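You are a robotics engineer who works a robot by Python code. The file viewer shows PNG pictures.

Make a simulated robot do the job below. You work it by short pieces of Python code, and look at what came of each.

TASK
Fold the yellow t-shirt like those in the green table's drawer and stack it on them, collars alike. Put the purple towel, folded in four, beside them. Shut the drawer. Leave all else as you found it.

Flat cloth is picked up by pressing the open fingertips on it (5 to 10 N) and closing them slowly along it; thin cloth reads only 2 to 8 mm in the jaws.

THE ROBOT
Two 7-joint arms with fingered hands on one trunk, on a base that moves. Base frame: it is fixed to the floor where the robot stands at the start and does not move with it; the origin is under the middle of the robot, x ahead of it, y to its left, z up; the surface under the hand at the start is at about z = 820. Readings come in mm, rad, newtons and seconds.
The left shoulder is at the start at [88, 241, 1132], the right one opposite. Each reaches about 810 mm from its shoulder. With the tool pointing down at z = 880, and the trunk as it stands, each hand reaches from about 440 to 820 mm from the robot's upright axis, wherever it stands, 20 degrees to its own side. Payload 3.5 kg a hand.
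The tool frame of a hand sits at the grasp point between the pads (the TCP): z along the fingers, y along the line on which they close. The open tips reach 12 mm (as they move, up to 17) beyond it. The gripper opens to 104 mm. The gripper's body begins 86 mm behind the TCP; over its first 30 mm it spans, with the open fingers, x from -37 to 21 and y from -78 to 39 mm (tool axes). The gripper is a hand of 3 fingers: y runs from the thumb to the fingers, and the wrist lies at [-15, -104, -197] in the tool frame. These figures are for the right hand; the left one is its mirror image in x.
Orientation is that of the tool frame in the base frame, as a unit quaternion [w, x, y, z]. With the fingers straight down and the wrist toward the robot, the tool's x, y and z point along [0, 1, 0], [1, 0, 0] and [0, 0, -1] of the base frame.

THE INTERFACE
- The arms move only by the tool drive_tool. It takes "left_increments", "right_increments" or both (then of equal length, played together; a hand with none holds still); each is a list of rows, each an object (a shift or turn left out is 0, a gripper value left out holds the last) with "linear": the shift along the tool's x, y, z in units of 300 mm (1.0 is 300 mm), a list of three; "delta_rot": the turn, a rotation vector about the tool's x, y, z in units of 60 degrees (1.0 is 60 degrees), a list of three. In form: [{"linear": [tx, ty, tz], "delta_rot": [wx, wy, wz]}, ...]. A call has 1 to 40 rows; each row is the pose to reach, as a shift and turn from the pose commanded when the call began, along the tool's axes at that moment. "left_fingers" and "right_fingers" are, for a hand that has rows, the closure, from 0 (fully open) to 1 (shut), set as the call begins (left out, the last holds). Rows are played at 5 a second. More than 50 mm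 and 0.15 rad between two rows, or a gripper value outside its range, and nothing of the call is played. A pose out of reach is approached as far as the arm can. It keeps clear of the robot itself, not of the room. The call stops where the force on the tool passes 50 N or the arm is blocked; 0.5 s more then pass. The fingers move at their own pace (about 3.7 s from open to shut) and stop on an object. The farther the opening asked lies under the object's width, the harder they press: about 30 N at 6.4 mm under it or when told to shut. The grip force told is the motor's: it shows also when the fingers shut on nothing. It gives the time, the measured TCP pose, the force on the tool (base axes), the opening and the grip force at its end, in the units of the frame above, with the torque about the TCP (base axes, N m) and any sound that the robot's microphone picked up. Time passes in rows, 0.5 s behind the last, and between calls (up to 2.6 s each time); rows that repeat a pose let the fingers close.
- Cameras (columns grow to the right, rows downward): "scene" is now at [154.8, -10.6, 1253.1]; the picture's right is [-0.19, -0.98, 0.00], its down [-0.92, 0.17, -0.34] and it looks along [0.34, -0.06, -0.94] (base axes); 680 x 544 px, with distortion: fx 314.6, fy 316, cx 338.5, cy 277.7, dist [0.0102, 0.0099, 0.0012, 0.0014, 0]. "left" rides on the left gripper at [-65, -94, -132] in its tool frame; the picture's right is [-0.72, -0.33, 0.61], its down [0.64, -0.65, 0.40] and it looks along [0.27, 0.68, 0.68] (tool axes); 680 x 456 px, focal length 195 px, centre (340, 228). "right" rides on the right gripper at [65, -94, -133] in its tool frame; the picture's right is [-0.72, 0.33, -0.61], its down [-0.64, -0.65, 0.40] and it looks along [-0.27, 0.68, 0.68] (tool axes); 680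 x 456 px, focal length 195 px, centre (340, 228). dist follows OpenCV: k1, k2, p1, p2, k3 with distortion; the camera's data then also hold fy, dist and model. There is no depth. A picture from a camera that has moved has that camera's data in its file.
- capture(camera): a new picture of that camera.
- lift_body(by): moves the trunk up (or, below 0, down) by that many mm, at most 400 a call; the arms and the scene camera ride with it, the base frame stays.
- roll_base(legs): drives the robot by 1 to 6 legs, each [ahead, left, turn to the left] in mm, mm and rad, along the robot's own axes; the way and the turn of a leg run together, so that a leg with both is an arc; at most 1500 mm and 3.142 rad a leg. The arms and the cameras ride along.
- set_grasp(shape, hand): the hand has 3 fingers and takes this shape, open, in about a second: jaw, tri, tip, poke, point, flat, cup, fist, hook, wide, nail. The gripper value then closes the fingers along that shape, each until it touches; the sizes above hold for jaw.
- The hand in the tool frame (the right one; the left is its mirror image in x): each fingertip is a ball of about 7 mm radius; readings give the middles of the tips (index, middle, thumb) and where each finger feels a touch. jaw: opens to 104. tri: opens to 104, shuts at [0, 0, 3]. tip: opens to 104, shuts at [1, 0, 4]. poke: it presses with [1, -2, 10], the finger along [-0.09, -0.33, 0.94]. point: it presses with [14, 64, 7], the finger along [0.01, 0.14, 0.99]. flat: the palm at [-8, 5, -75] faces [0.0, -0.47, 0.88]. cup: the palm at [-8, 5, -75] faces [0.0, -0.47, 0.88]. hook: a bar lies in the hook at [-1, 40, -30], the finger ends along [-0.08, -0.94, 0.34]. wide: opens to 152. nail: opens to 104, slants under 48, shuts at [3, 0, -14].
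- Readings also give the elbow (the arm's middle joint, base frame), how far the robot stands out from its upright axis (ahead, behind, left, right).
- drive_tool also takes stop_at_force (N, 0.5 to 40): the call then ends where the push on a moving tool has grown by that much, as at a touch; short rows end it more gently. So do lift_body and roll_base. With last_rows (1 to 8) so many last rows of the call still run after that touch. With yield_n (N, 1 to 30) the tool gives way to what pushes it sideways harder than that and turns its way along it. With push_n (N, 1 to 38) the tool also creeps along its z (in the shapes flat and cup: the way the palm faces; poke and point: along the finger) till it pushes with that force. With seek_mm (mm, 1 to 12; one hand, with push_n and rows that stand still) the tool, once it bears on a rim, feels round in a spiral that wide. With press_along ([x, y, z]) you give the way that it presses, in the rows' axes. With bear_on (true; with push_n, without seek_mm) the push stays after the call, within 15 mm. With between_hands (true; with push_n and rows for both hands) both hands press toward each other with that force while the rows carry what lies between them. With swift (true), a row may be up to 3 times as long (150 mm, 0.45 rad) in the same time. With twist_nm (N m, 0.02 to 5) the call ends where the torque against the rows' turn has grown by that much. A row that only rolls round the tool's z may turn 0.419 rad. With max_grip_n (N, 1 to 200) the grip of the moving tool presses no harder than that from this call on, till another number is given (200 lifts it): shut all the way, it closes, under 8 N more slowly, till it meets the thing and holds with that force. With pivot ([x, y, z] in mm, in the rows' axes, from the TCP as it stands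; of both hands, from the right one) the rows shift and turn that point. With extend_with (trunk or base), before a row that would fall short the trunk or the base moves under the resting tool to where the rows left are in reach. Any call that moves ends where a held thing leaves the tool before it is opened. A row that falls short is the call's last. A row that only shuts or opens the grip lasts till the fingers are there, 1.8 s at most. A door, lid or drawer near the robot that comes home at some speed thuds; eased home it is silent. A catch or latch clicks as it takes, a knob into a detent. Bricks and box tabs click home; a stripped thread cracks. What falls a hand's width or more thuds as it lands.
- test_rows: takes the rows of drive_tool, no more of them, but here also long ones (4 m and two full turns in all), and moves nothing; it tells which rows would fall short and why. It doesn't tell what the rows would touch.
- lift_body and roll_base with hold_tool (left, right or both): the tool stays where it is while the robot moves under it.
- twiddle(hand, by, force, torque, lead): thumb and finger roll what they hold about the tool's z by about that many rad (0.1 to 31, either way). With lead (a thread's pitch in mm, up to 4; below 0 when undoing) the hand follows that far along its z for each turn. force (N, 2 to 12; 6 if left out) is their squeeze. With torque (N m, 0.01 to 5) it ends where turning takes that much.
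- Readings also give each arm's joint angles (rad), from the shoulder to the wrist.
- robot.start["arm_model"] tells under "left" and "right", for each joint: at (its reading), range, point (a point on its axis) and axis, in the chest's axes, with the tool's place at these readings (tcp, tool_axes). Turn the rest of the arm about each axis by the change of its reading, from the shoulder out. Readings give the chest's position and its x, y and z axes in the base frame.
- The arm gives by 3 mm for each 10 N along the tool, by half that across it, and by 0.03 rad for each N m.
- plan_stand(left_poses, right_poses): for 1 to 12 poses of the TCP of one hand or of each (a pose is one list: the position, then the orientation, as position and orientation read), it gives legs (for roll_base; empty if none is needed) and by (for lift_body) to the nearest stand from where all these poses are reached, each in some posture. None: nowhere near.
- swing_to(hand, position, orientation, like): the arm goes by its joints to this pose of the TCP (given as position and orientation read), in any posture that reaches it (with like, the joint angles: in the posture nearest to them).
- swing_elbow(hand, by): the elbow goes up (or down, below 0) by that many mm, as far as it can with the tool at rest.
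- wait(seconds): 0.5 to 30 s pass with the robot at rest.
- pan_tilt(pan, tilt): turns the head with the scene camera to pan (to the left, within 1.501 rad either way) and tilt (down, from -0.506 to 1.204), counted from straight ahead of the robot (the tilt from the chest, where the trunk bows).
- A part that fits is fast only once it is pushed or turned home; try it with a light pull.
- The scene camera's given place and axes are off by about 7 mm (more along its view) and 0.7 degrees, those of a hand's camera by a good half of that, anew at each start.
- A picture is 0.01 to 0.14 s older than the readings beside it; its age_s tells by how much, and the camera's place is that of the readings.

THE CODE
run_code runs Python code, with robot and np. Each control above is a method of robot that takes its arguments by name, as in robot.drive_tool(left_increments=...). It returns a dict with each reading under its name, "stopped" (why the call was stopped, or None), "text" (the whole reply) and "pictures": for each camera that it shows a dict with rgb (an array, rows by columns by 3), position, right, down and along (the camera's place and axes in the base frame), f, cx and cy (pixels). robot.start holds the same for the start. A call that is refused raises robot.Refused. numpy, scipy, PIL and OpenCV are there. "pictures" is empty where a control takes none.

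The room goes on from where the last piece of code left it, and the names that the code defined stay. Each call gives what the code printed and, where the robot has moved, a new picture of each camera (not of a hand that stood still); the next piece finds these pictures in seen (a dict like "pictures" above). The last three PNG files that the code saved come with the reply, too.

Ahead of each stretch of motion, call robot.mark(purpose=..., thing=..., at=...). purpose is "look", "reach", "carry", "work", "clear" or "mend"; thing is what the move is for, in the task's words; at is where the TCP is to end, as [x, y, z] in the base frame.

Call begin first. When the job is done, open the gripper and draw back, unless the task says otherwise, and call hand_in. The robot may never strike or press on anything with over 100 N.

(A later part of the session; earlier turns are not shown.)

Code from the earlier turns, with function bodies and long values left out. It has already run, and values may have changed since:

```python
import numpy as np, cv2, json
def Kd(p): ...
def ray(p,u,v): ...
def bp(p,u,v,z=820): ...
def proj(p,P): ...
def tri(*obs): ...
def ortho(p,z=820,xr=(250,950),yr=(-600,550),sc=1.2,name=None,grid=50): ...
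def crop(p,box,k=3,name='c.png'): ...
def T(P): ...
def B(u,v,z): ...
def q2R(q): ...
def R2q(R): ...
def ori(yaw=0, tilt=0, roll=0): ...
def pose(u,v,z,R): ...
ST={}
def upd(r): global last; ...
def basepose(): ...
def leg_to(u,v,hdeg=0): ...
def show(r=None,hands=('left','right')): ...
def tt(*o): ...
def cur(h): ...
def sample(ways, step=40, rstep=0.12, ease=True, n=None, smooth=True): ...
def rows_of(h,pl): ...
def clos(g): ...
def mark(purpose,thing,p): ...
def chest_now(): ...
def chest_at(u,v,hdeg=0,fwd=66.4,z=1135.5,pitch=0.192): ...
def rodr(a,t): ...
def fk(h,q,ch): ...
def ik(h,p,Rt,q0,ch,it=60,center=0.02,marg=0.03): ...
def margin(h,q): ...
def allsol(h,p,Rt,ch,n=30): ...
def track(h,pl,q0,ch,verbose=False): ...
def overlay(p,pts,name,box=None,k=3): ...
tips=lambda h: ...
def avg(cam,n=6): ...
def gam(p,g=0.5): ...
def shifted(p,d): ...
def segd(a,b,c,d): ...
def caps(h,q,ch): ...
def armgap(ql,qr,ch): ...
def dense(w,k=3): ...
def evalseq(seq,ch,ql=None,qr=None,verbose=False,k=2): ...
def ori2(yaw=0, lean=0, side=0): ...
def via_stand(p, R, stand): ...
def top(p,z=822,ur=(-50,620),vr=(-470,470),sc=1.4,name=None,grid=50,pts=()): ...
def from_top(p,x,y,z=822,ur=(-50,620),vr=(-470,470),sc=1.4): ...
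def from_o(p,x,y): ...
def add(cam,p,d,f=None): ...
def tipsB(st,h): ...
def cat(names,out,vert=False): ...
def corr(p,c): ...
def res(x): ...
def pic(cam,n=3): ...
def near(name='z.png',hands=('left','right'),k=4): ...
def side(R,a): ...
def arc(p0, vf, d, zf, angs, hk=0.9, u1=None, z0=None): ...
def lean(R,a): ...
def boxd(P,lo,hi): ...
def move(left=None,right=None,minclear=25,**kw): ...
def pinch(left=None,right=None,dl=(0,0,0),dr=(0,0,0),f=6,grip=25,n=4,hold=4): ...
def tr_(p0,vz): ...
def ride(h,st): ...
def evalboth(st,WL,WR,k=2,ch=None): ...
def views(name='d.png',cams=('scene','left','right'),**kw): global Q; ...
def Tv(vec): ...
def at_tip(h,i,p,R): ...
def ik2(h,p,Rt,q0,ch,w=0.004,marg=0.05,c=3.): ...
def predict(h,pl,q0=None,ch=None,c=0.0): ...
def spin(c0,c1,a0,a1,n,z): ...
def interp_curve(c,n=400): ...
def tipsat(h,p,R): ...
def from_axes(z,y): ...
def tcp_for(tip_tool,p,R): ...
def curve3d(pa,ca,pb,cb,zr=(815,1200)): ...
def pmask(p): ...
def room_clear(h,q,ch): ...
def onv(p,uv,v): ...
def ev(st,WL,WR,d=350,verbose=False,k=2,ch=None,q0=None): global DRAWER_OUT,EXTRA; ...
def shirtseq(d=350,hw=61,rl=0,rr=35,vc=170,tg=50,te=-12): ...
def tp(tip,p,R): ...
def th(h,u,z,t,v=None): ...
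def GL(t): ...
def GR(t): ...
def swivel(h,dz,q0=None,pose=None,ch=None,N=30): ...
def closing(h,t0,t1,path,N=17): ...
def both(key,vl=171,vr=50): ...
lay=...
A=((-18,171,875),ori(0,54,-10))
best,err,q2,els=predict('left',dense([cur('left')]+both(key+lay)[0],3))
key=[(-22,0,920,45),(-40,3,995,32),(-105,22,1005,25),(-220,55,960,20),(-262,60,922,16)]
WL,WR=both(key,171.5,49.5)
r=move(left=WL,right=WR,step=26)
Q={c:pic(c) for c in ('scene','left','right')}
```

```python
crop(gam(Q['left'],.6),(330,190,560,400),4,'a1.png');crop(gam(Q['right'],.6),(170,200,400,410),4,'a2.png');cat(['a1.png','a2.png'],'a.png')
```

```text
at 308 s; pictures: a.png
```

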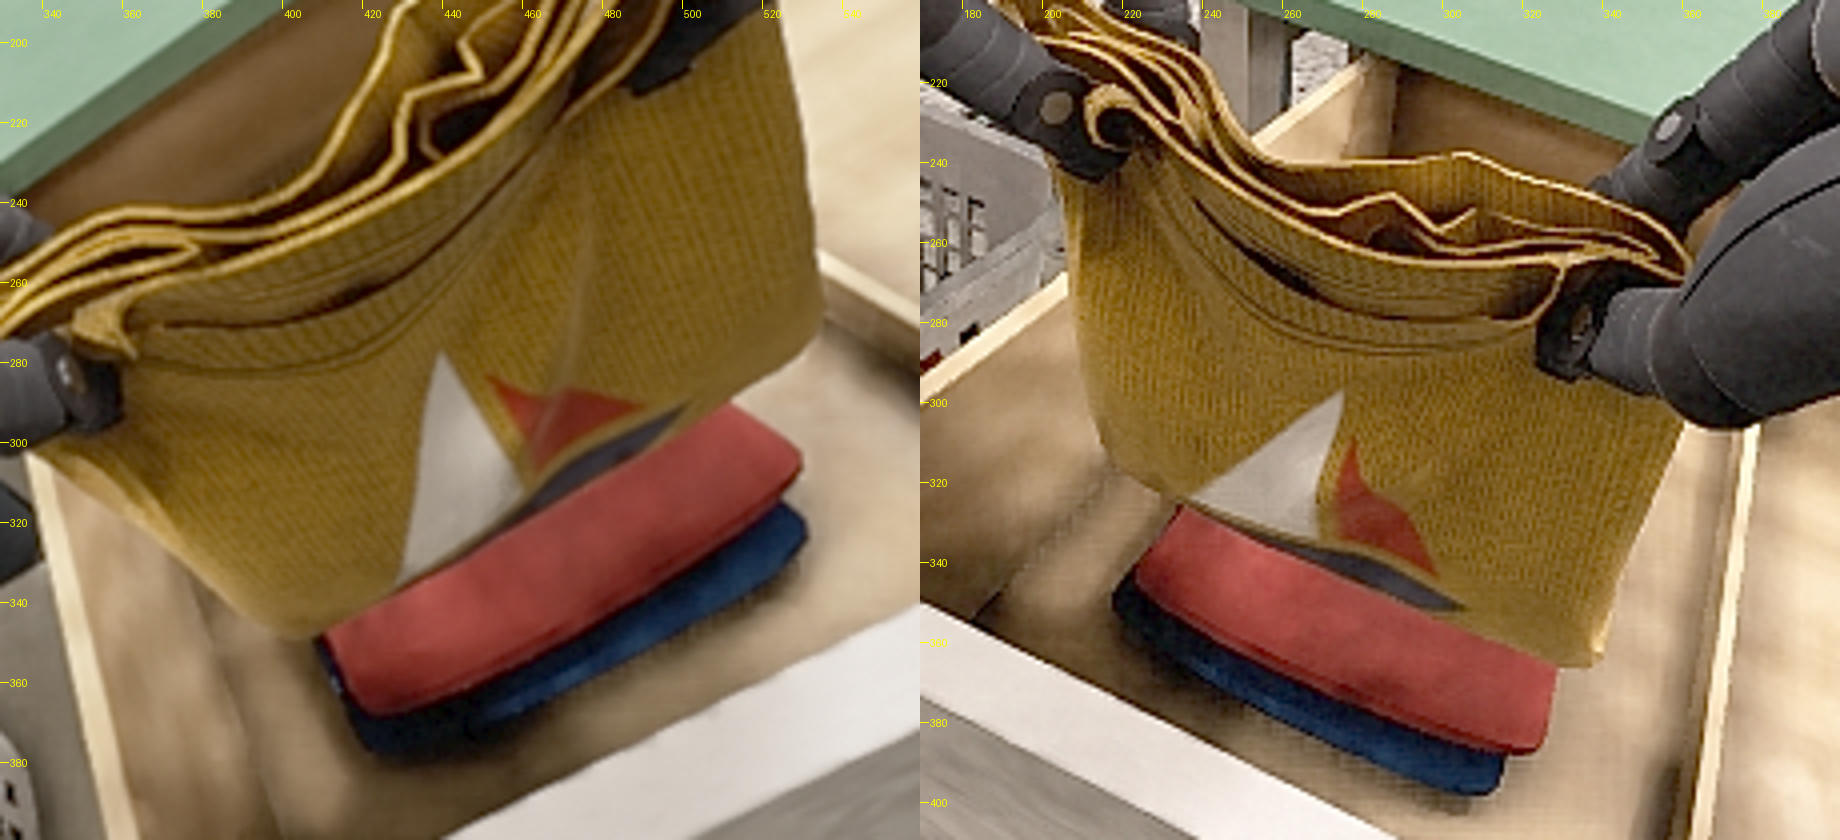

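```python
L_,R_=Q['left'],Q['right']
for n,a,b in (('sail top',(439.5,277),(275,297)),('sail left',(428,335),(235,323)),('red top',(451,283),(278,309)),('red right',(491,291),(299,343)),('hull right',(503,290),(306,351)),('corner L',(402,349),(217,315)),('corner R',(534,273),(339,365)),('red near L',(420,367),(223,345)),('red near R',(529,305),(324,387)),('collar tip L',(363,278),(215,236))):
    print(n,end=' ');tt((L_,*a),(R_,*b))
```

```text
sail top [-267.5  164.4  855.8] [0.6, 0.6]
sail left [-280.5  205.8  799.6] [1.1, 1.1]
red top [-269.9  158.2  842.1] [0.8, 0.8]
red right [-271.1  126.4  797. ] [0.3, 0.3]
hull right [-272.6  115.4  790.1] [0.3, 0.3]
corner L [-271.2  241.9  779.6] [1.2, 1.2]
corner R [-261.2   71.2  766.9] [0.6, 0.6]
red near L [-261.7  248.9  684.3] [2.3, 2.3]
red near R [-256.6   76.6  685.3] [1.0, 1.0]
collar tip L [-286.   214.4  927.4] [0.6, 0.6]
at 308 s; pictures: none, as the robot has not moved
```

```python
lay=[(-265,66,870,15),(-262,66,850,13),(-238,65,842,9),(-200,64,827,4),(-160,63,799,-3),(-126,62,764,-9),(-104,62,734,-13),(-98,62,722,-14)]
WL,WR=both(lay,171.5,49.5)
r=move(left=WL,right=WR,step=18,rstep=.08)
Q={c:pic(c) for c in ('scene','left','right')}
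crop(gam(Q['scene'],.7),(160,230,370,400),5,'c.png')
top(gam(Q['scene'],.7),z=708,ur=(-340,60),vr=(-40,340),sc=2.2,name='a.png',grid=20)
```

```text
predict left clear 44 wrist/sideL err 0 q [1.12, 0.25, -0.47, 0.66, 0.78, -1.16, -0.26] elbow [-415.4  195.   976.1]
t 311.8 stopped None base [-636.8 -205.4   19.6] chest [-283.7, 9.9, 1136.3] trunk [-230.0, 524.0]
  left T [-98.1 232.1 722.7] F [ 0.5 -0.   3.8] gap 0.0 grip 28.2 elbow [-414.   192.2  976. ] q [1.12, 0.24, -0.44, 0.65, 0.76, -1.17, -0.27]
  right T [-98.2 113.7 723.4] F [-1.6 -1.4  3.3] gap 0.0 grip 27.6 elbow [-250.9 -258.3  979. ] q [1.21, -0.11, -1.44, 0.84, 0.61, -0.81, 1.77]
  extra {"left joints allow a turn about the tool's z of": [0.175, -1.222], "right joints allow a turn about the tool's z of": [0.349, -1.222]}
at 312 s; pictures: scene, right, left, c.png, a.png
```

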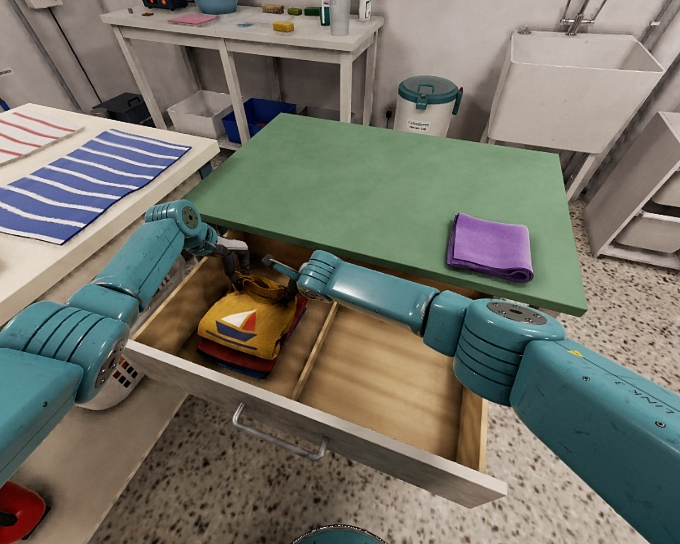

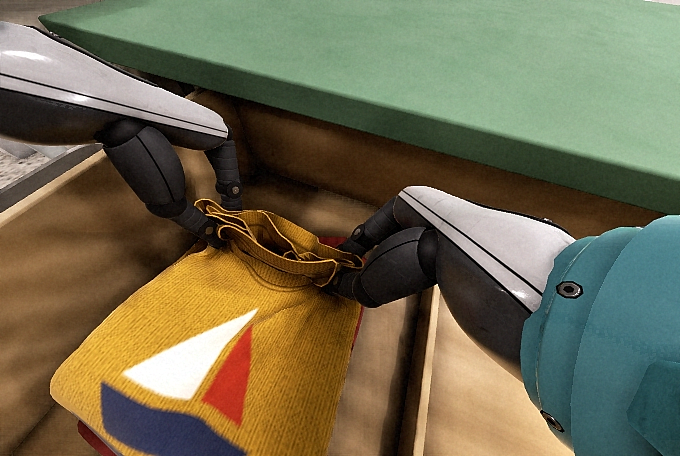

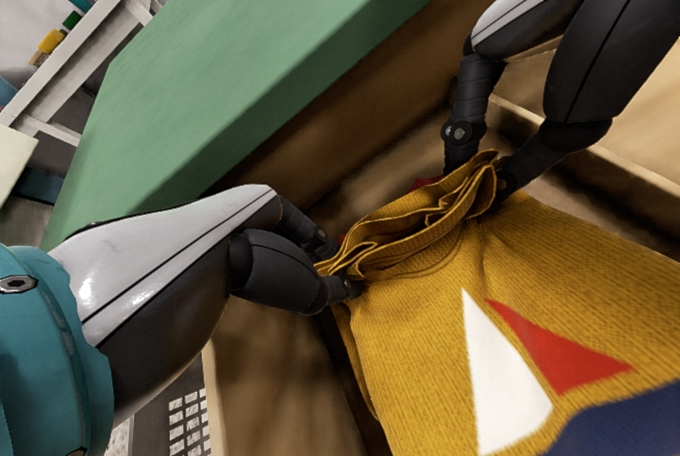

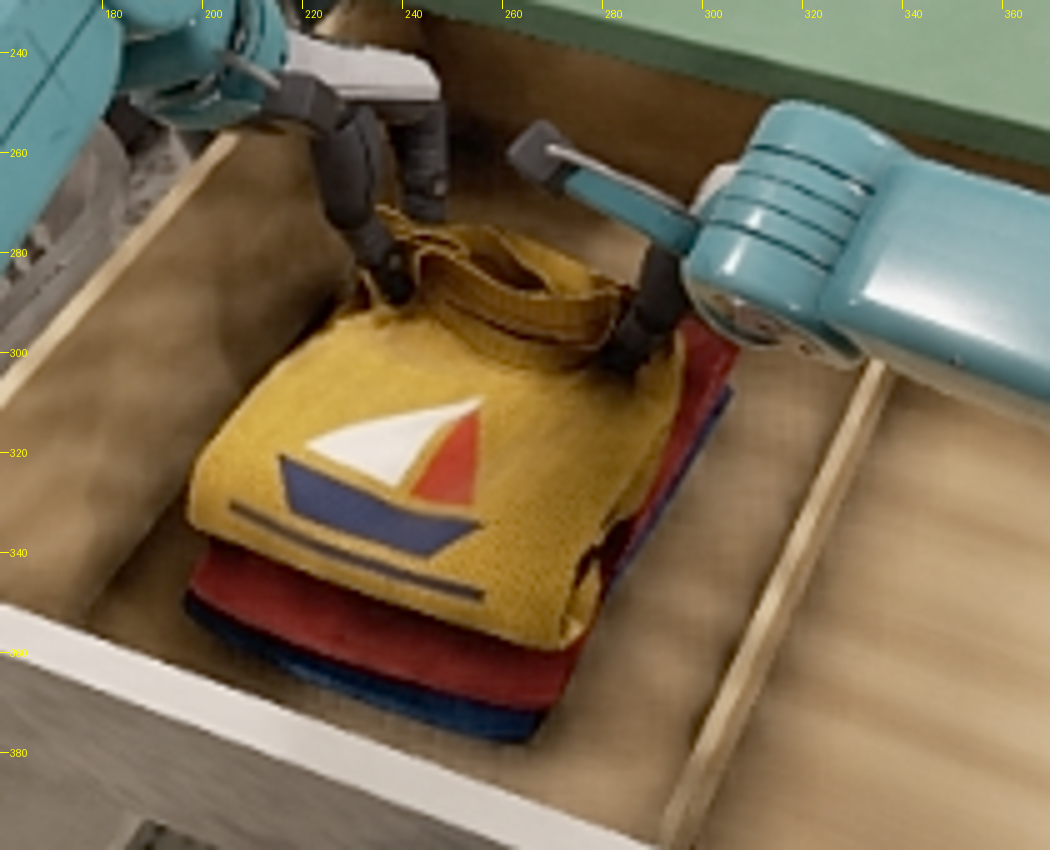

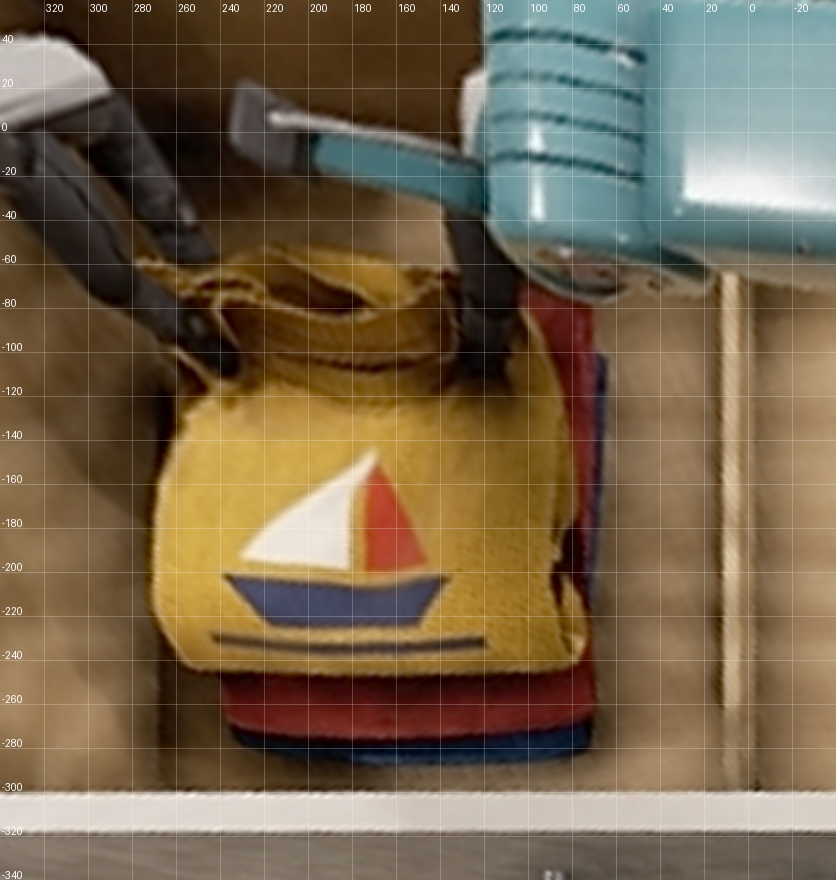

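```python
L_,R_,S_c=Q['left'],Q['right'],Q['scene']
for n,a,b,c in (('sail top',(463,288),(257,310),(256,309)),('sail left',None,(122,374),(220.5,318.5)),('red right',(633,368),(240,426),(254,330)),('hull left',None,(101,381),(215,320.5)),('sail right',(552,409),(191,399),(239,326.5))):
    o=[(R_,*b),(S_c,*c)]+([(L_,*a)] if a else [])
    print(n,end=' ');tt(*o)
crop(gam(Q['left'],.6),(290,130,560,400),3,'a1.png');crop(gam(Q['right'],.6),(130,160,400,430),3,'a2.png');cat(['a1.png','a2.png'],'a.png')
print(ST['left_touch'],ST.get('right_touch'))
```

```text
sail top [-152.4  162.4  720.6] [1.7, 1.0, 1.0]
sail left [-211.3  205.8  745.4] [0.6, 0.6]
red right [-208.9  131.6  736.7] [1.7, 1.1, 1.5]
hull left [-218.4  215.   743.7] [0.4, 0.4]
sail right [-210.6  167.6  732.8] [1.9, 1.6, 2.3]
[None, [11.6, 38.6, -0.1], None] None
at 312 s; pictures: a.png
```

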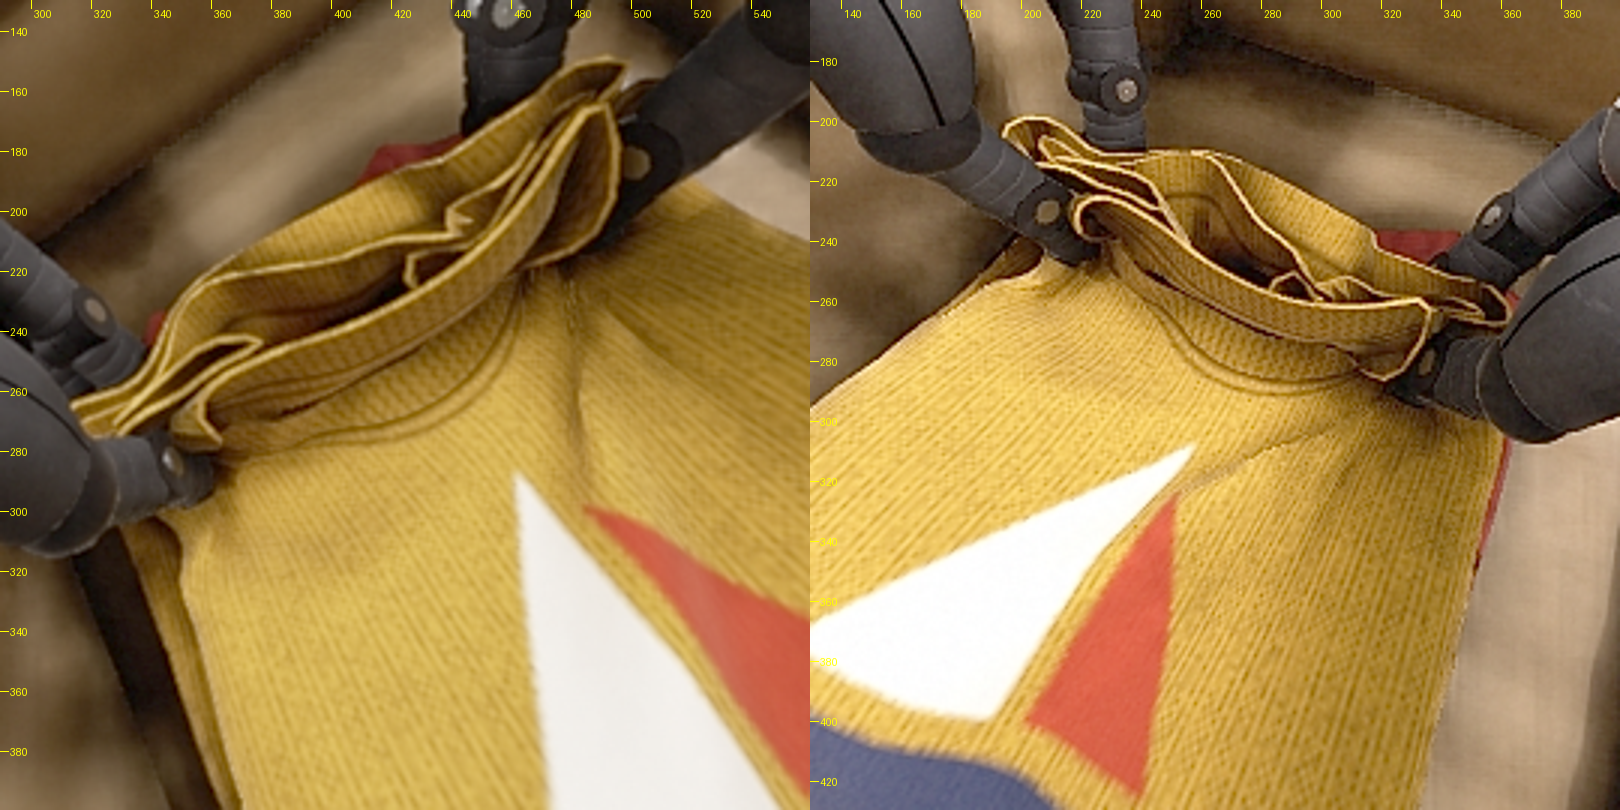

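```python
mark('clear','yellow t-shirt',(-70,172,790))
def opening(h,v,roll0,roll1,N=8):
    out=[]
    for i in range(1,N+1):
        f=i/N;g=min(28*0.2*i,42);R=ori(0,-14+20*f,roll0+(roll1-roll0)*f)
        out.append((tp(np.array([0,-(8+g/2),2.5]),(-106+10*f,v,722+2*f),R),R))
    return out
PL_=opening('left',232,-10,-7);PR_=opening('right',113,32,32)
for h,P in (('left',PL_),('right',PR_)): print(predict(h,P)[:2],P[-1][0])
print(robot.test_rows(left_increments=rows_of('left',PL_),right_increments=rows_of('right',PR_))['text'][:200])
r=upd(robot.drive_tool(left_increments=rows_of('left',PL_),right_increments=rows_of('right',PR_),left_fingers=clos(42),right_fingers=clos(42)));show(r)
Q={c:pic(c) for c in ('scene','left','right')}
crop(gam(Q['scene'],.7),(160,230,370,400),5,'c.png')
crop(gam(Q['left'],.6),(290,130,560,400),3,'a1.png');crop(gam(Q['right'],.6),(130,160,400,430),3,'a2.png');cat(['a1.png','a2.png'],'a.png')
```

```text
((np.float64(41.84535435997361), 'wrist/sideL'), 0.009060288182280848) [-67.4 232.3 729.5]
((np.float64(79.27435300126152), 'wrist/green'), 0.008113028039281843) [-67.4 111.7 729.1]
every row is in reach
left fingertips at the last pose, as now bent (base frame): [[336.0, 204.0, 726.0], [344.0, 218.0, 723.0], [323.0, 217.0, 723.0]]
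right fingertips at the last pose, as now bent (
t 314.4 stopped None base [-636.7 -205.4   19.6] chest [-283.1, 10.1, 1136.1] trunk [-230.0, 524.0]
  left T [-67.7 232.9 728.5] F [-0.4  0.8  0.4] gap 40.0 grip 0.0 elbow [-460.7  196.4  928. ] q [0.9, 0.3, -0.36, 0.98, 0.78, -0.9, -0.3]
  right T [-66.9 110.9 728.2] F [-1.1 -0.2  0.3] gap 43.4 grip 0.1 elbow [-257.4 -260.9  969. ] q [1.18, -0.11, -1.53, 0.88, 0.12, -0.82, 2.05]
  extra {"left joints allow a turn about the tool's z of": [0.524, -1.571], "right joints allow a turn about the tool's z of": [0.524, -1.396]}
at 314 s; pictures: scene, right, left, c.png, a.png
```

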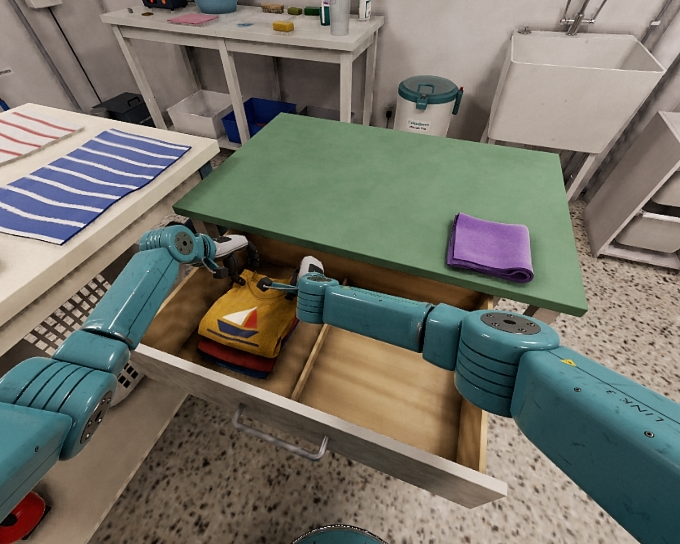

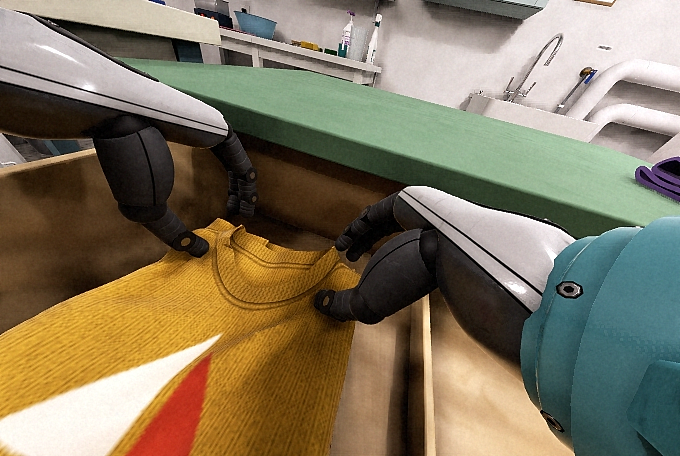

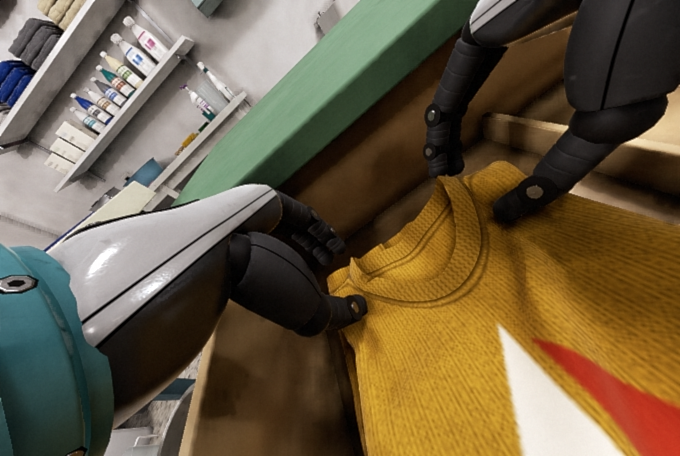

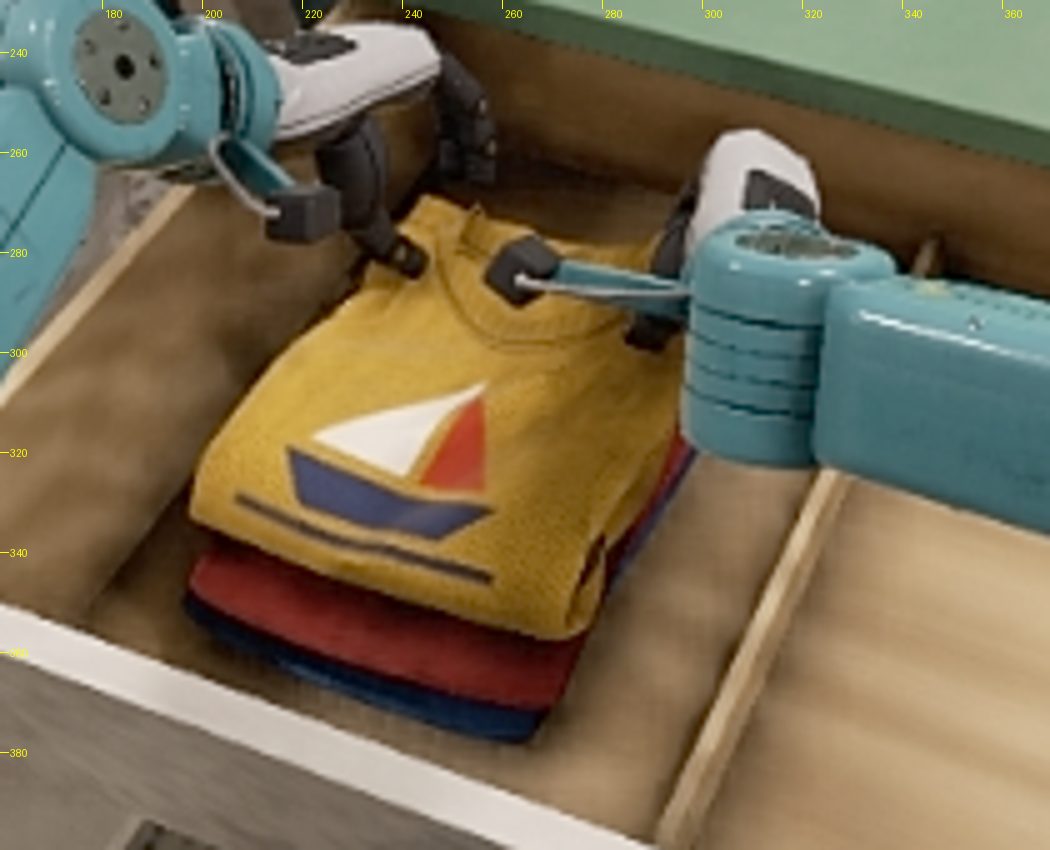

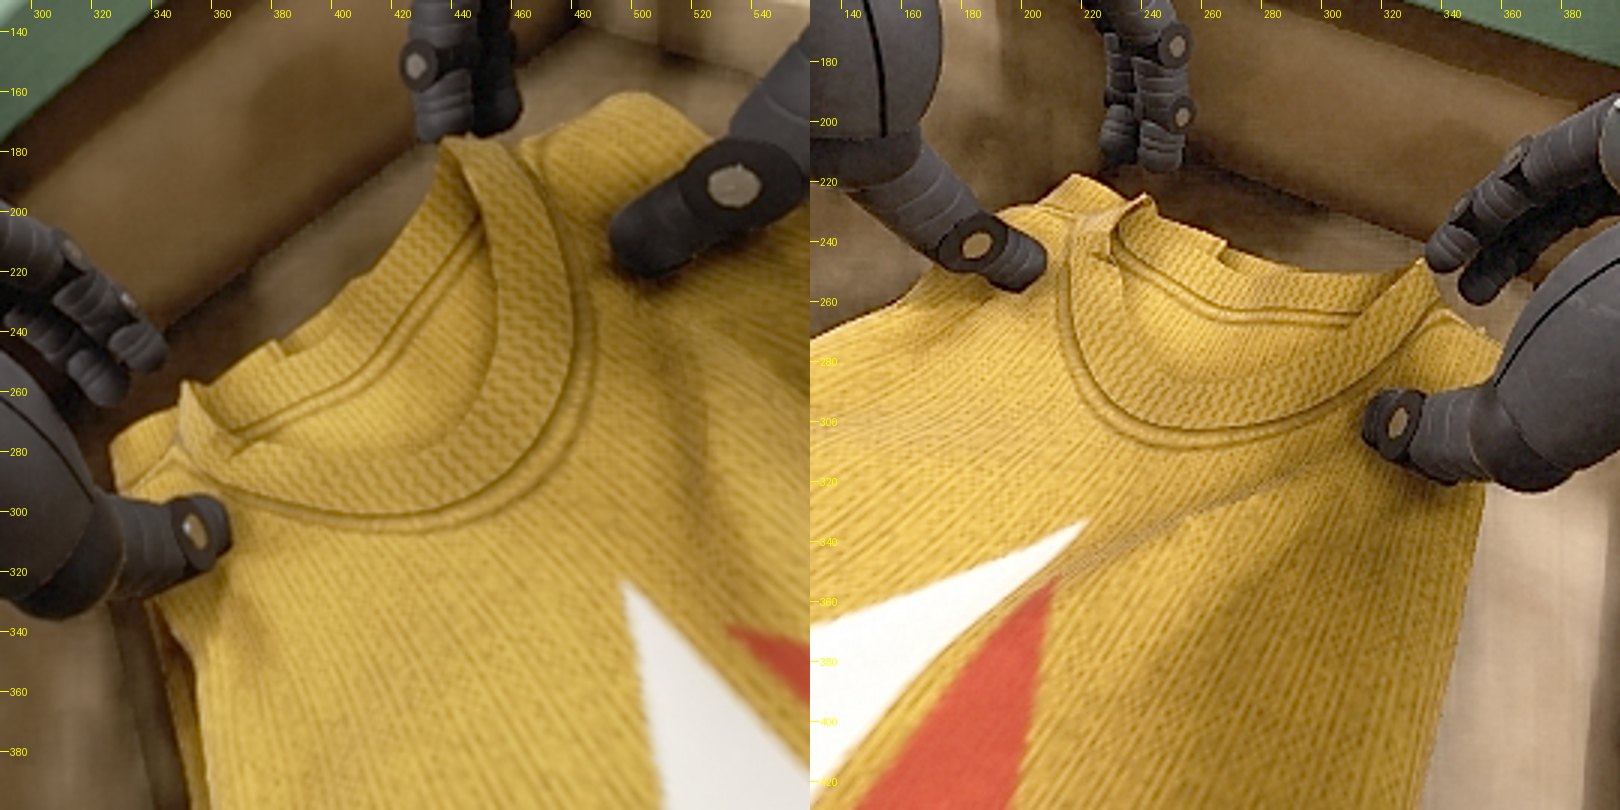

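```python
r=move(left=[((-70,233,755),ori(0,9,-7)),((-120,233,795),ori(0,14,-7))],right=[((-66,111,755),ori(0,9,32)),((-120,108,795),ori(0,14,32))],step=25)
Q={c:pic(c) for c in ('scene','left','right')}
crop(gam(Q['scene'],.7),(160,230,370,400),5,'c.png')
for c in Q: top(gam(Q[c],.7),z=712,ur=(-320,20),vr=(20,320),sc=2.2,name=c+'_.png',grid=20)
cat([c+'_.png' for c in Q],'a.png')
```

```text
t 316.1 stopped None base [-636.7 -205.4   19.6] chest [-283.2, 10.2, 1136.4] trunk [-230.0, 524.0]
  left T [-120.1  233.4  794.6] F [-0.7  0.4  0.7] gap 41.2 grip 0.0 elbow [-538.8  222.7  901. ] q [0.65, 0.47, -0.26, 1.52, 0.79, -0.99, -0.14]
  right T [-119.7  108.4  794.5] F [-0.9  0.3  0.9] gap 43.4 grip 0.1 elbow [-240.5 -282.2  975. ] q [1.22, -0.02, -1.59, 1.33, -0.01, -1.21, 2.15]
  extra {"left joints allow a turn about the tool's z of": [1.396, -1.571], "right joints allow a turn about the tool's z of": [1.222, -2.618]}
at 316 s; pictures: scene, right, left, c.png, a.png
```

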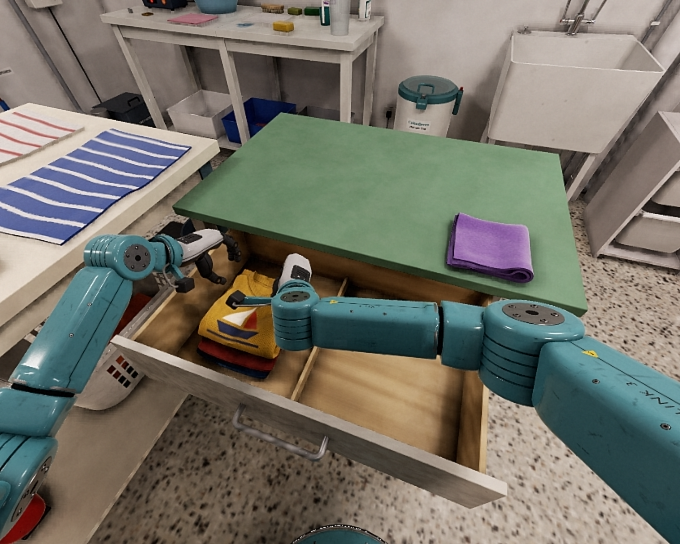

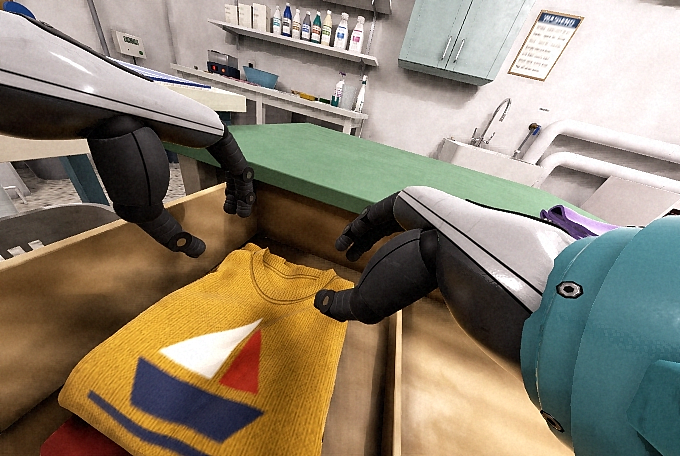

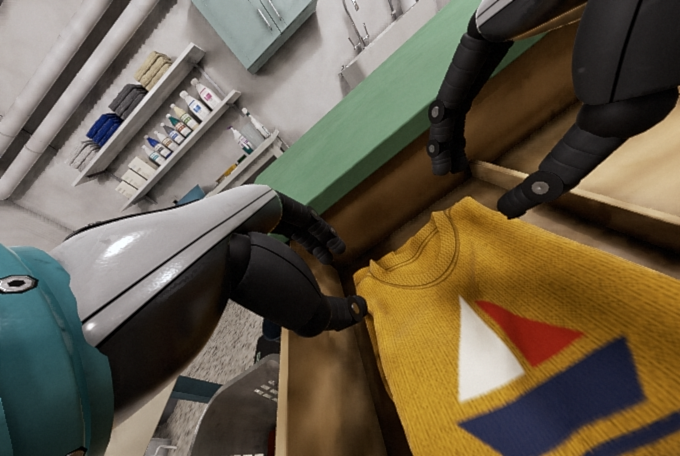

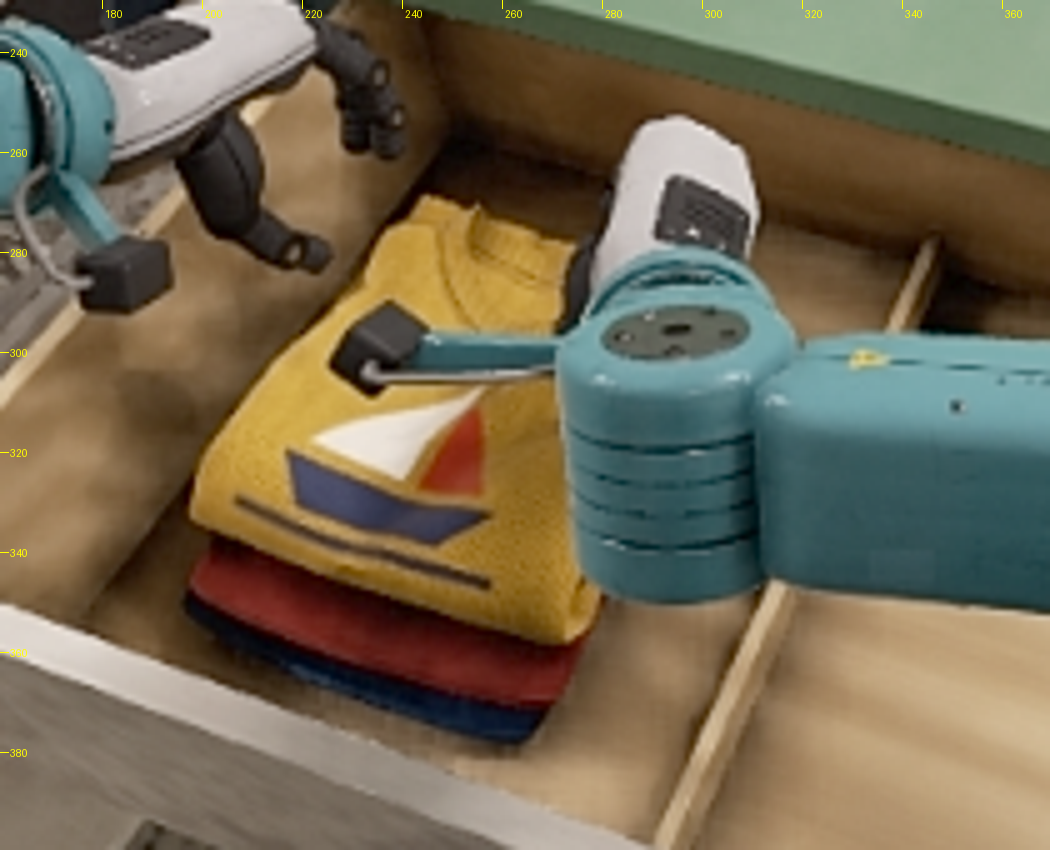

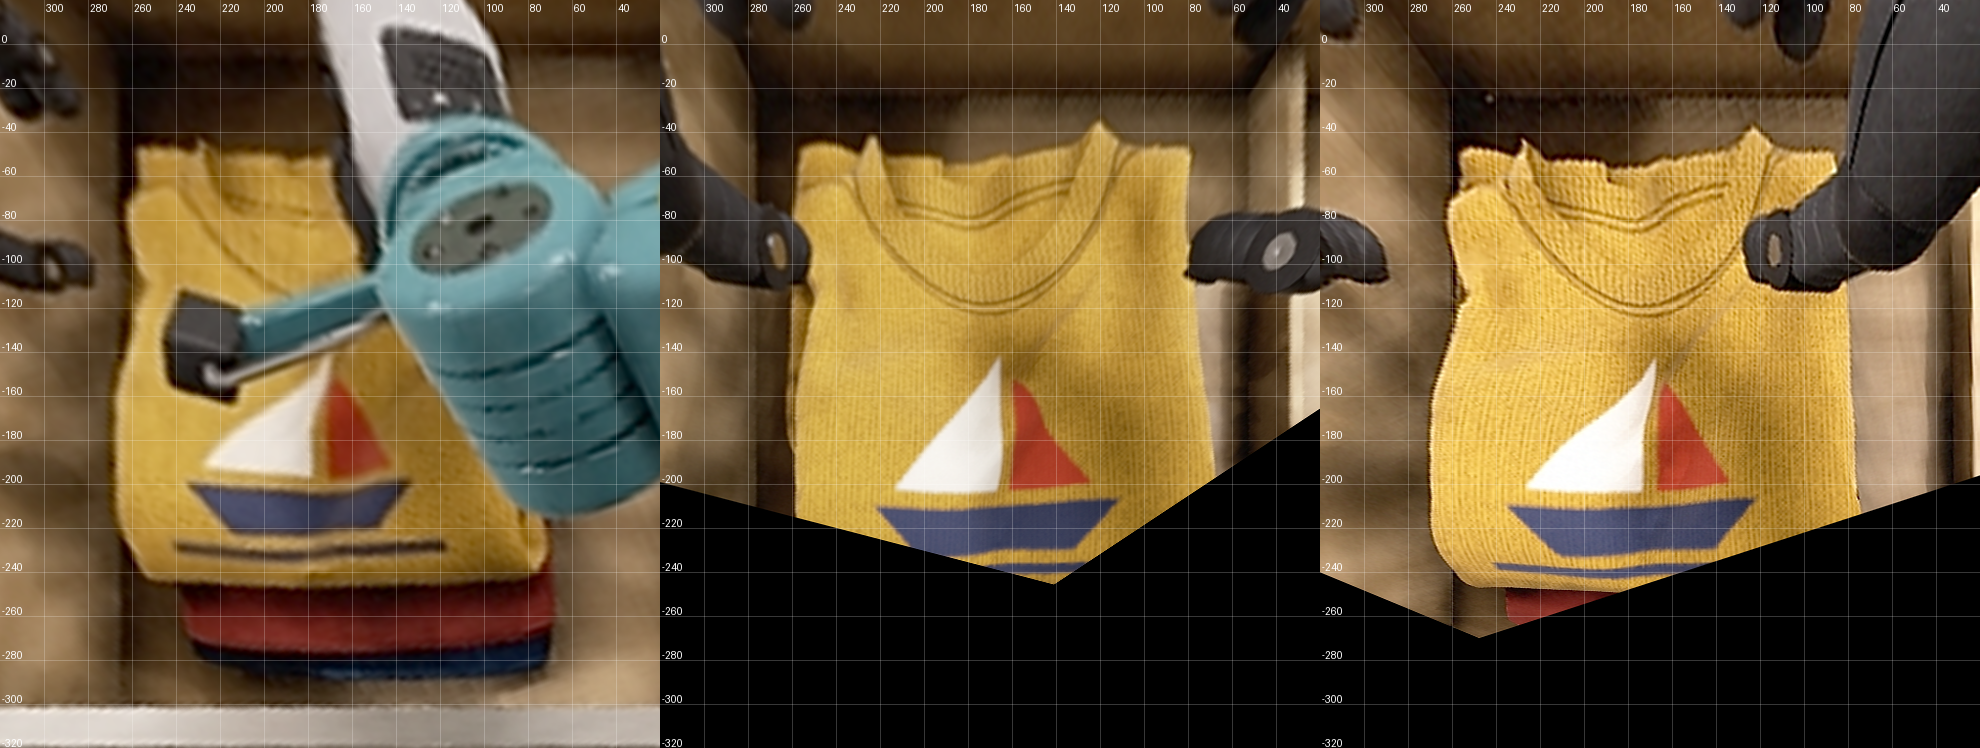

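```python
L_,R_,S_c=Q['left'],Q['right'],Q['scene']
for n,a,b,c in (('sail top',(460,294),(262,319),None),('sail left',(459,402),(160,351),(222,317.5)),('sail right',(525,372),(211,380),(240.5,325.5)),('red right',(584,334),(255,393),(256,328.5)),('hull left',(459,423),(142,357),(217,319.5)),('hull right',(626,337),(264,412),(258,332)),('hull bl',None,(130,402),(219,330)),('hull br',(645,399),(221,442),(247,338.5)),('line left',None,(89,393),(206.5,329.5)),('collar tip R',(433,211),(332,268),None),('collar tip L',(372,259),(268,248),None)):
    o=[(R_,*b)]+([(S_c,*c)] if c else [])+([(L_,*a)] if a else [])
    print(n,end=' ');tt(*o)
```

```text
sail top [-146.2  165.2  717.8] [1.1, 1.1]
sail left [-206.9  208.1  740.4] [1.4, 1.4, 0.8]
sail right [-205.8  167.4  729.2] [1.9, 1.7, 0.9]
red right [-203.4  131.5  734.4] [1.0, 1.4, 0.5]
hull left [-214.5  213.9  741.5] [1.1, 0.9, 0.4]
hull right [-211.2  120.7  738.3] [1.5, 1.4, 1.2]
hull bl [-234.7  194.2  743.7] [0.5, 0.5]
hull br [-229.7  136.7  733.6] [1.4, 1.4, 1.0]
line left [-238.3  225.1  734.1] [0.5, 0.5]
collar tip R [-46.1 122.5 721.3] [0.5, 0.5]
collar tip L [-54.5 219.  721.8] [0.5, 0.5]
at 316 s; pictures: none, as the robot has not moved
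```

```python
mark('work','yellow t-shirt',(-212,168,712))
Rp,Rq=ori(0,0,-10),ori(0,0,30)
wl=[((-195,225,780),Rp),((-204,222,745),Rp),((-210,222,711),Rp)]
wr=[((-195,110,780),Rq),((-204,112,745),Rq),((-210,112,713),Rq)]
r=move(left=wl,right=wr,step=20,hold=2,minclear=15)
Q={c:pic(c) for c in ('scene','left','right')}
crop(gam(Q['scene'],.7),(150,230,370,410),5,'c.png')
```

```text
predict left clear 32 wrist/front err 0 q [0.47, 0.55, -0.28, 1.58, 0.83, -1.08, -0.08] elbow [-590.6  227.3  889. ]
  predict right clear 20 wrist/front err 0 q [1.0, -0.1, -1.54, 1.27, 0.02, -1.2, 2.13] elbow [-286.9 -273.5  927.8]
t 318.7 stopped None base [-636.7 -205.4   19.6] chest [-285.0, 9.4, 1136.5] trunk [-230.0, 524.0]
  left T [-208.3  221.4  719.6] F [-0.7  0.2 15.6] gap 41.2 grip 0.0 elbow [-590.9  226.9  888. ] q [0.46, 0.55, -0.26, 1.6, 0.82, -1.08, -0.08]
  right T [-208.2  112.4  720.6] F [ 2.5  0.  16.3] gap 35.6 grip 3.6 elbow [-275.9 -271.4  939. ] q [1.06, -0.1, -1.61, 1.29, 0.05, -1.2, 2.2]
  extra {'left_mean force': [0.28, 0.07, 14.72], 'right_mean force': [1.42, -0.8, 16.68], "left joints allow a turn about the tool's z of": [1.396, -1.396], "right joints allow a turn about the tool's z of": [0.873, -2.443]}
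at 320 s; pictures: scene, right, left, c.png
```

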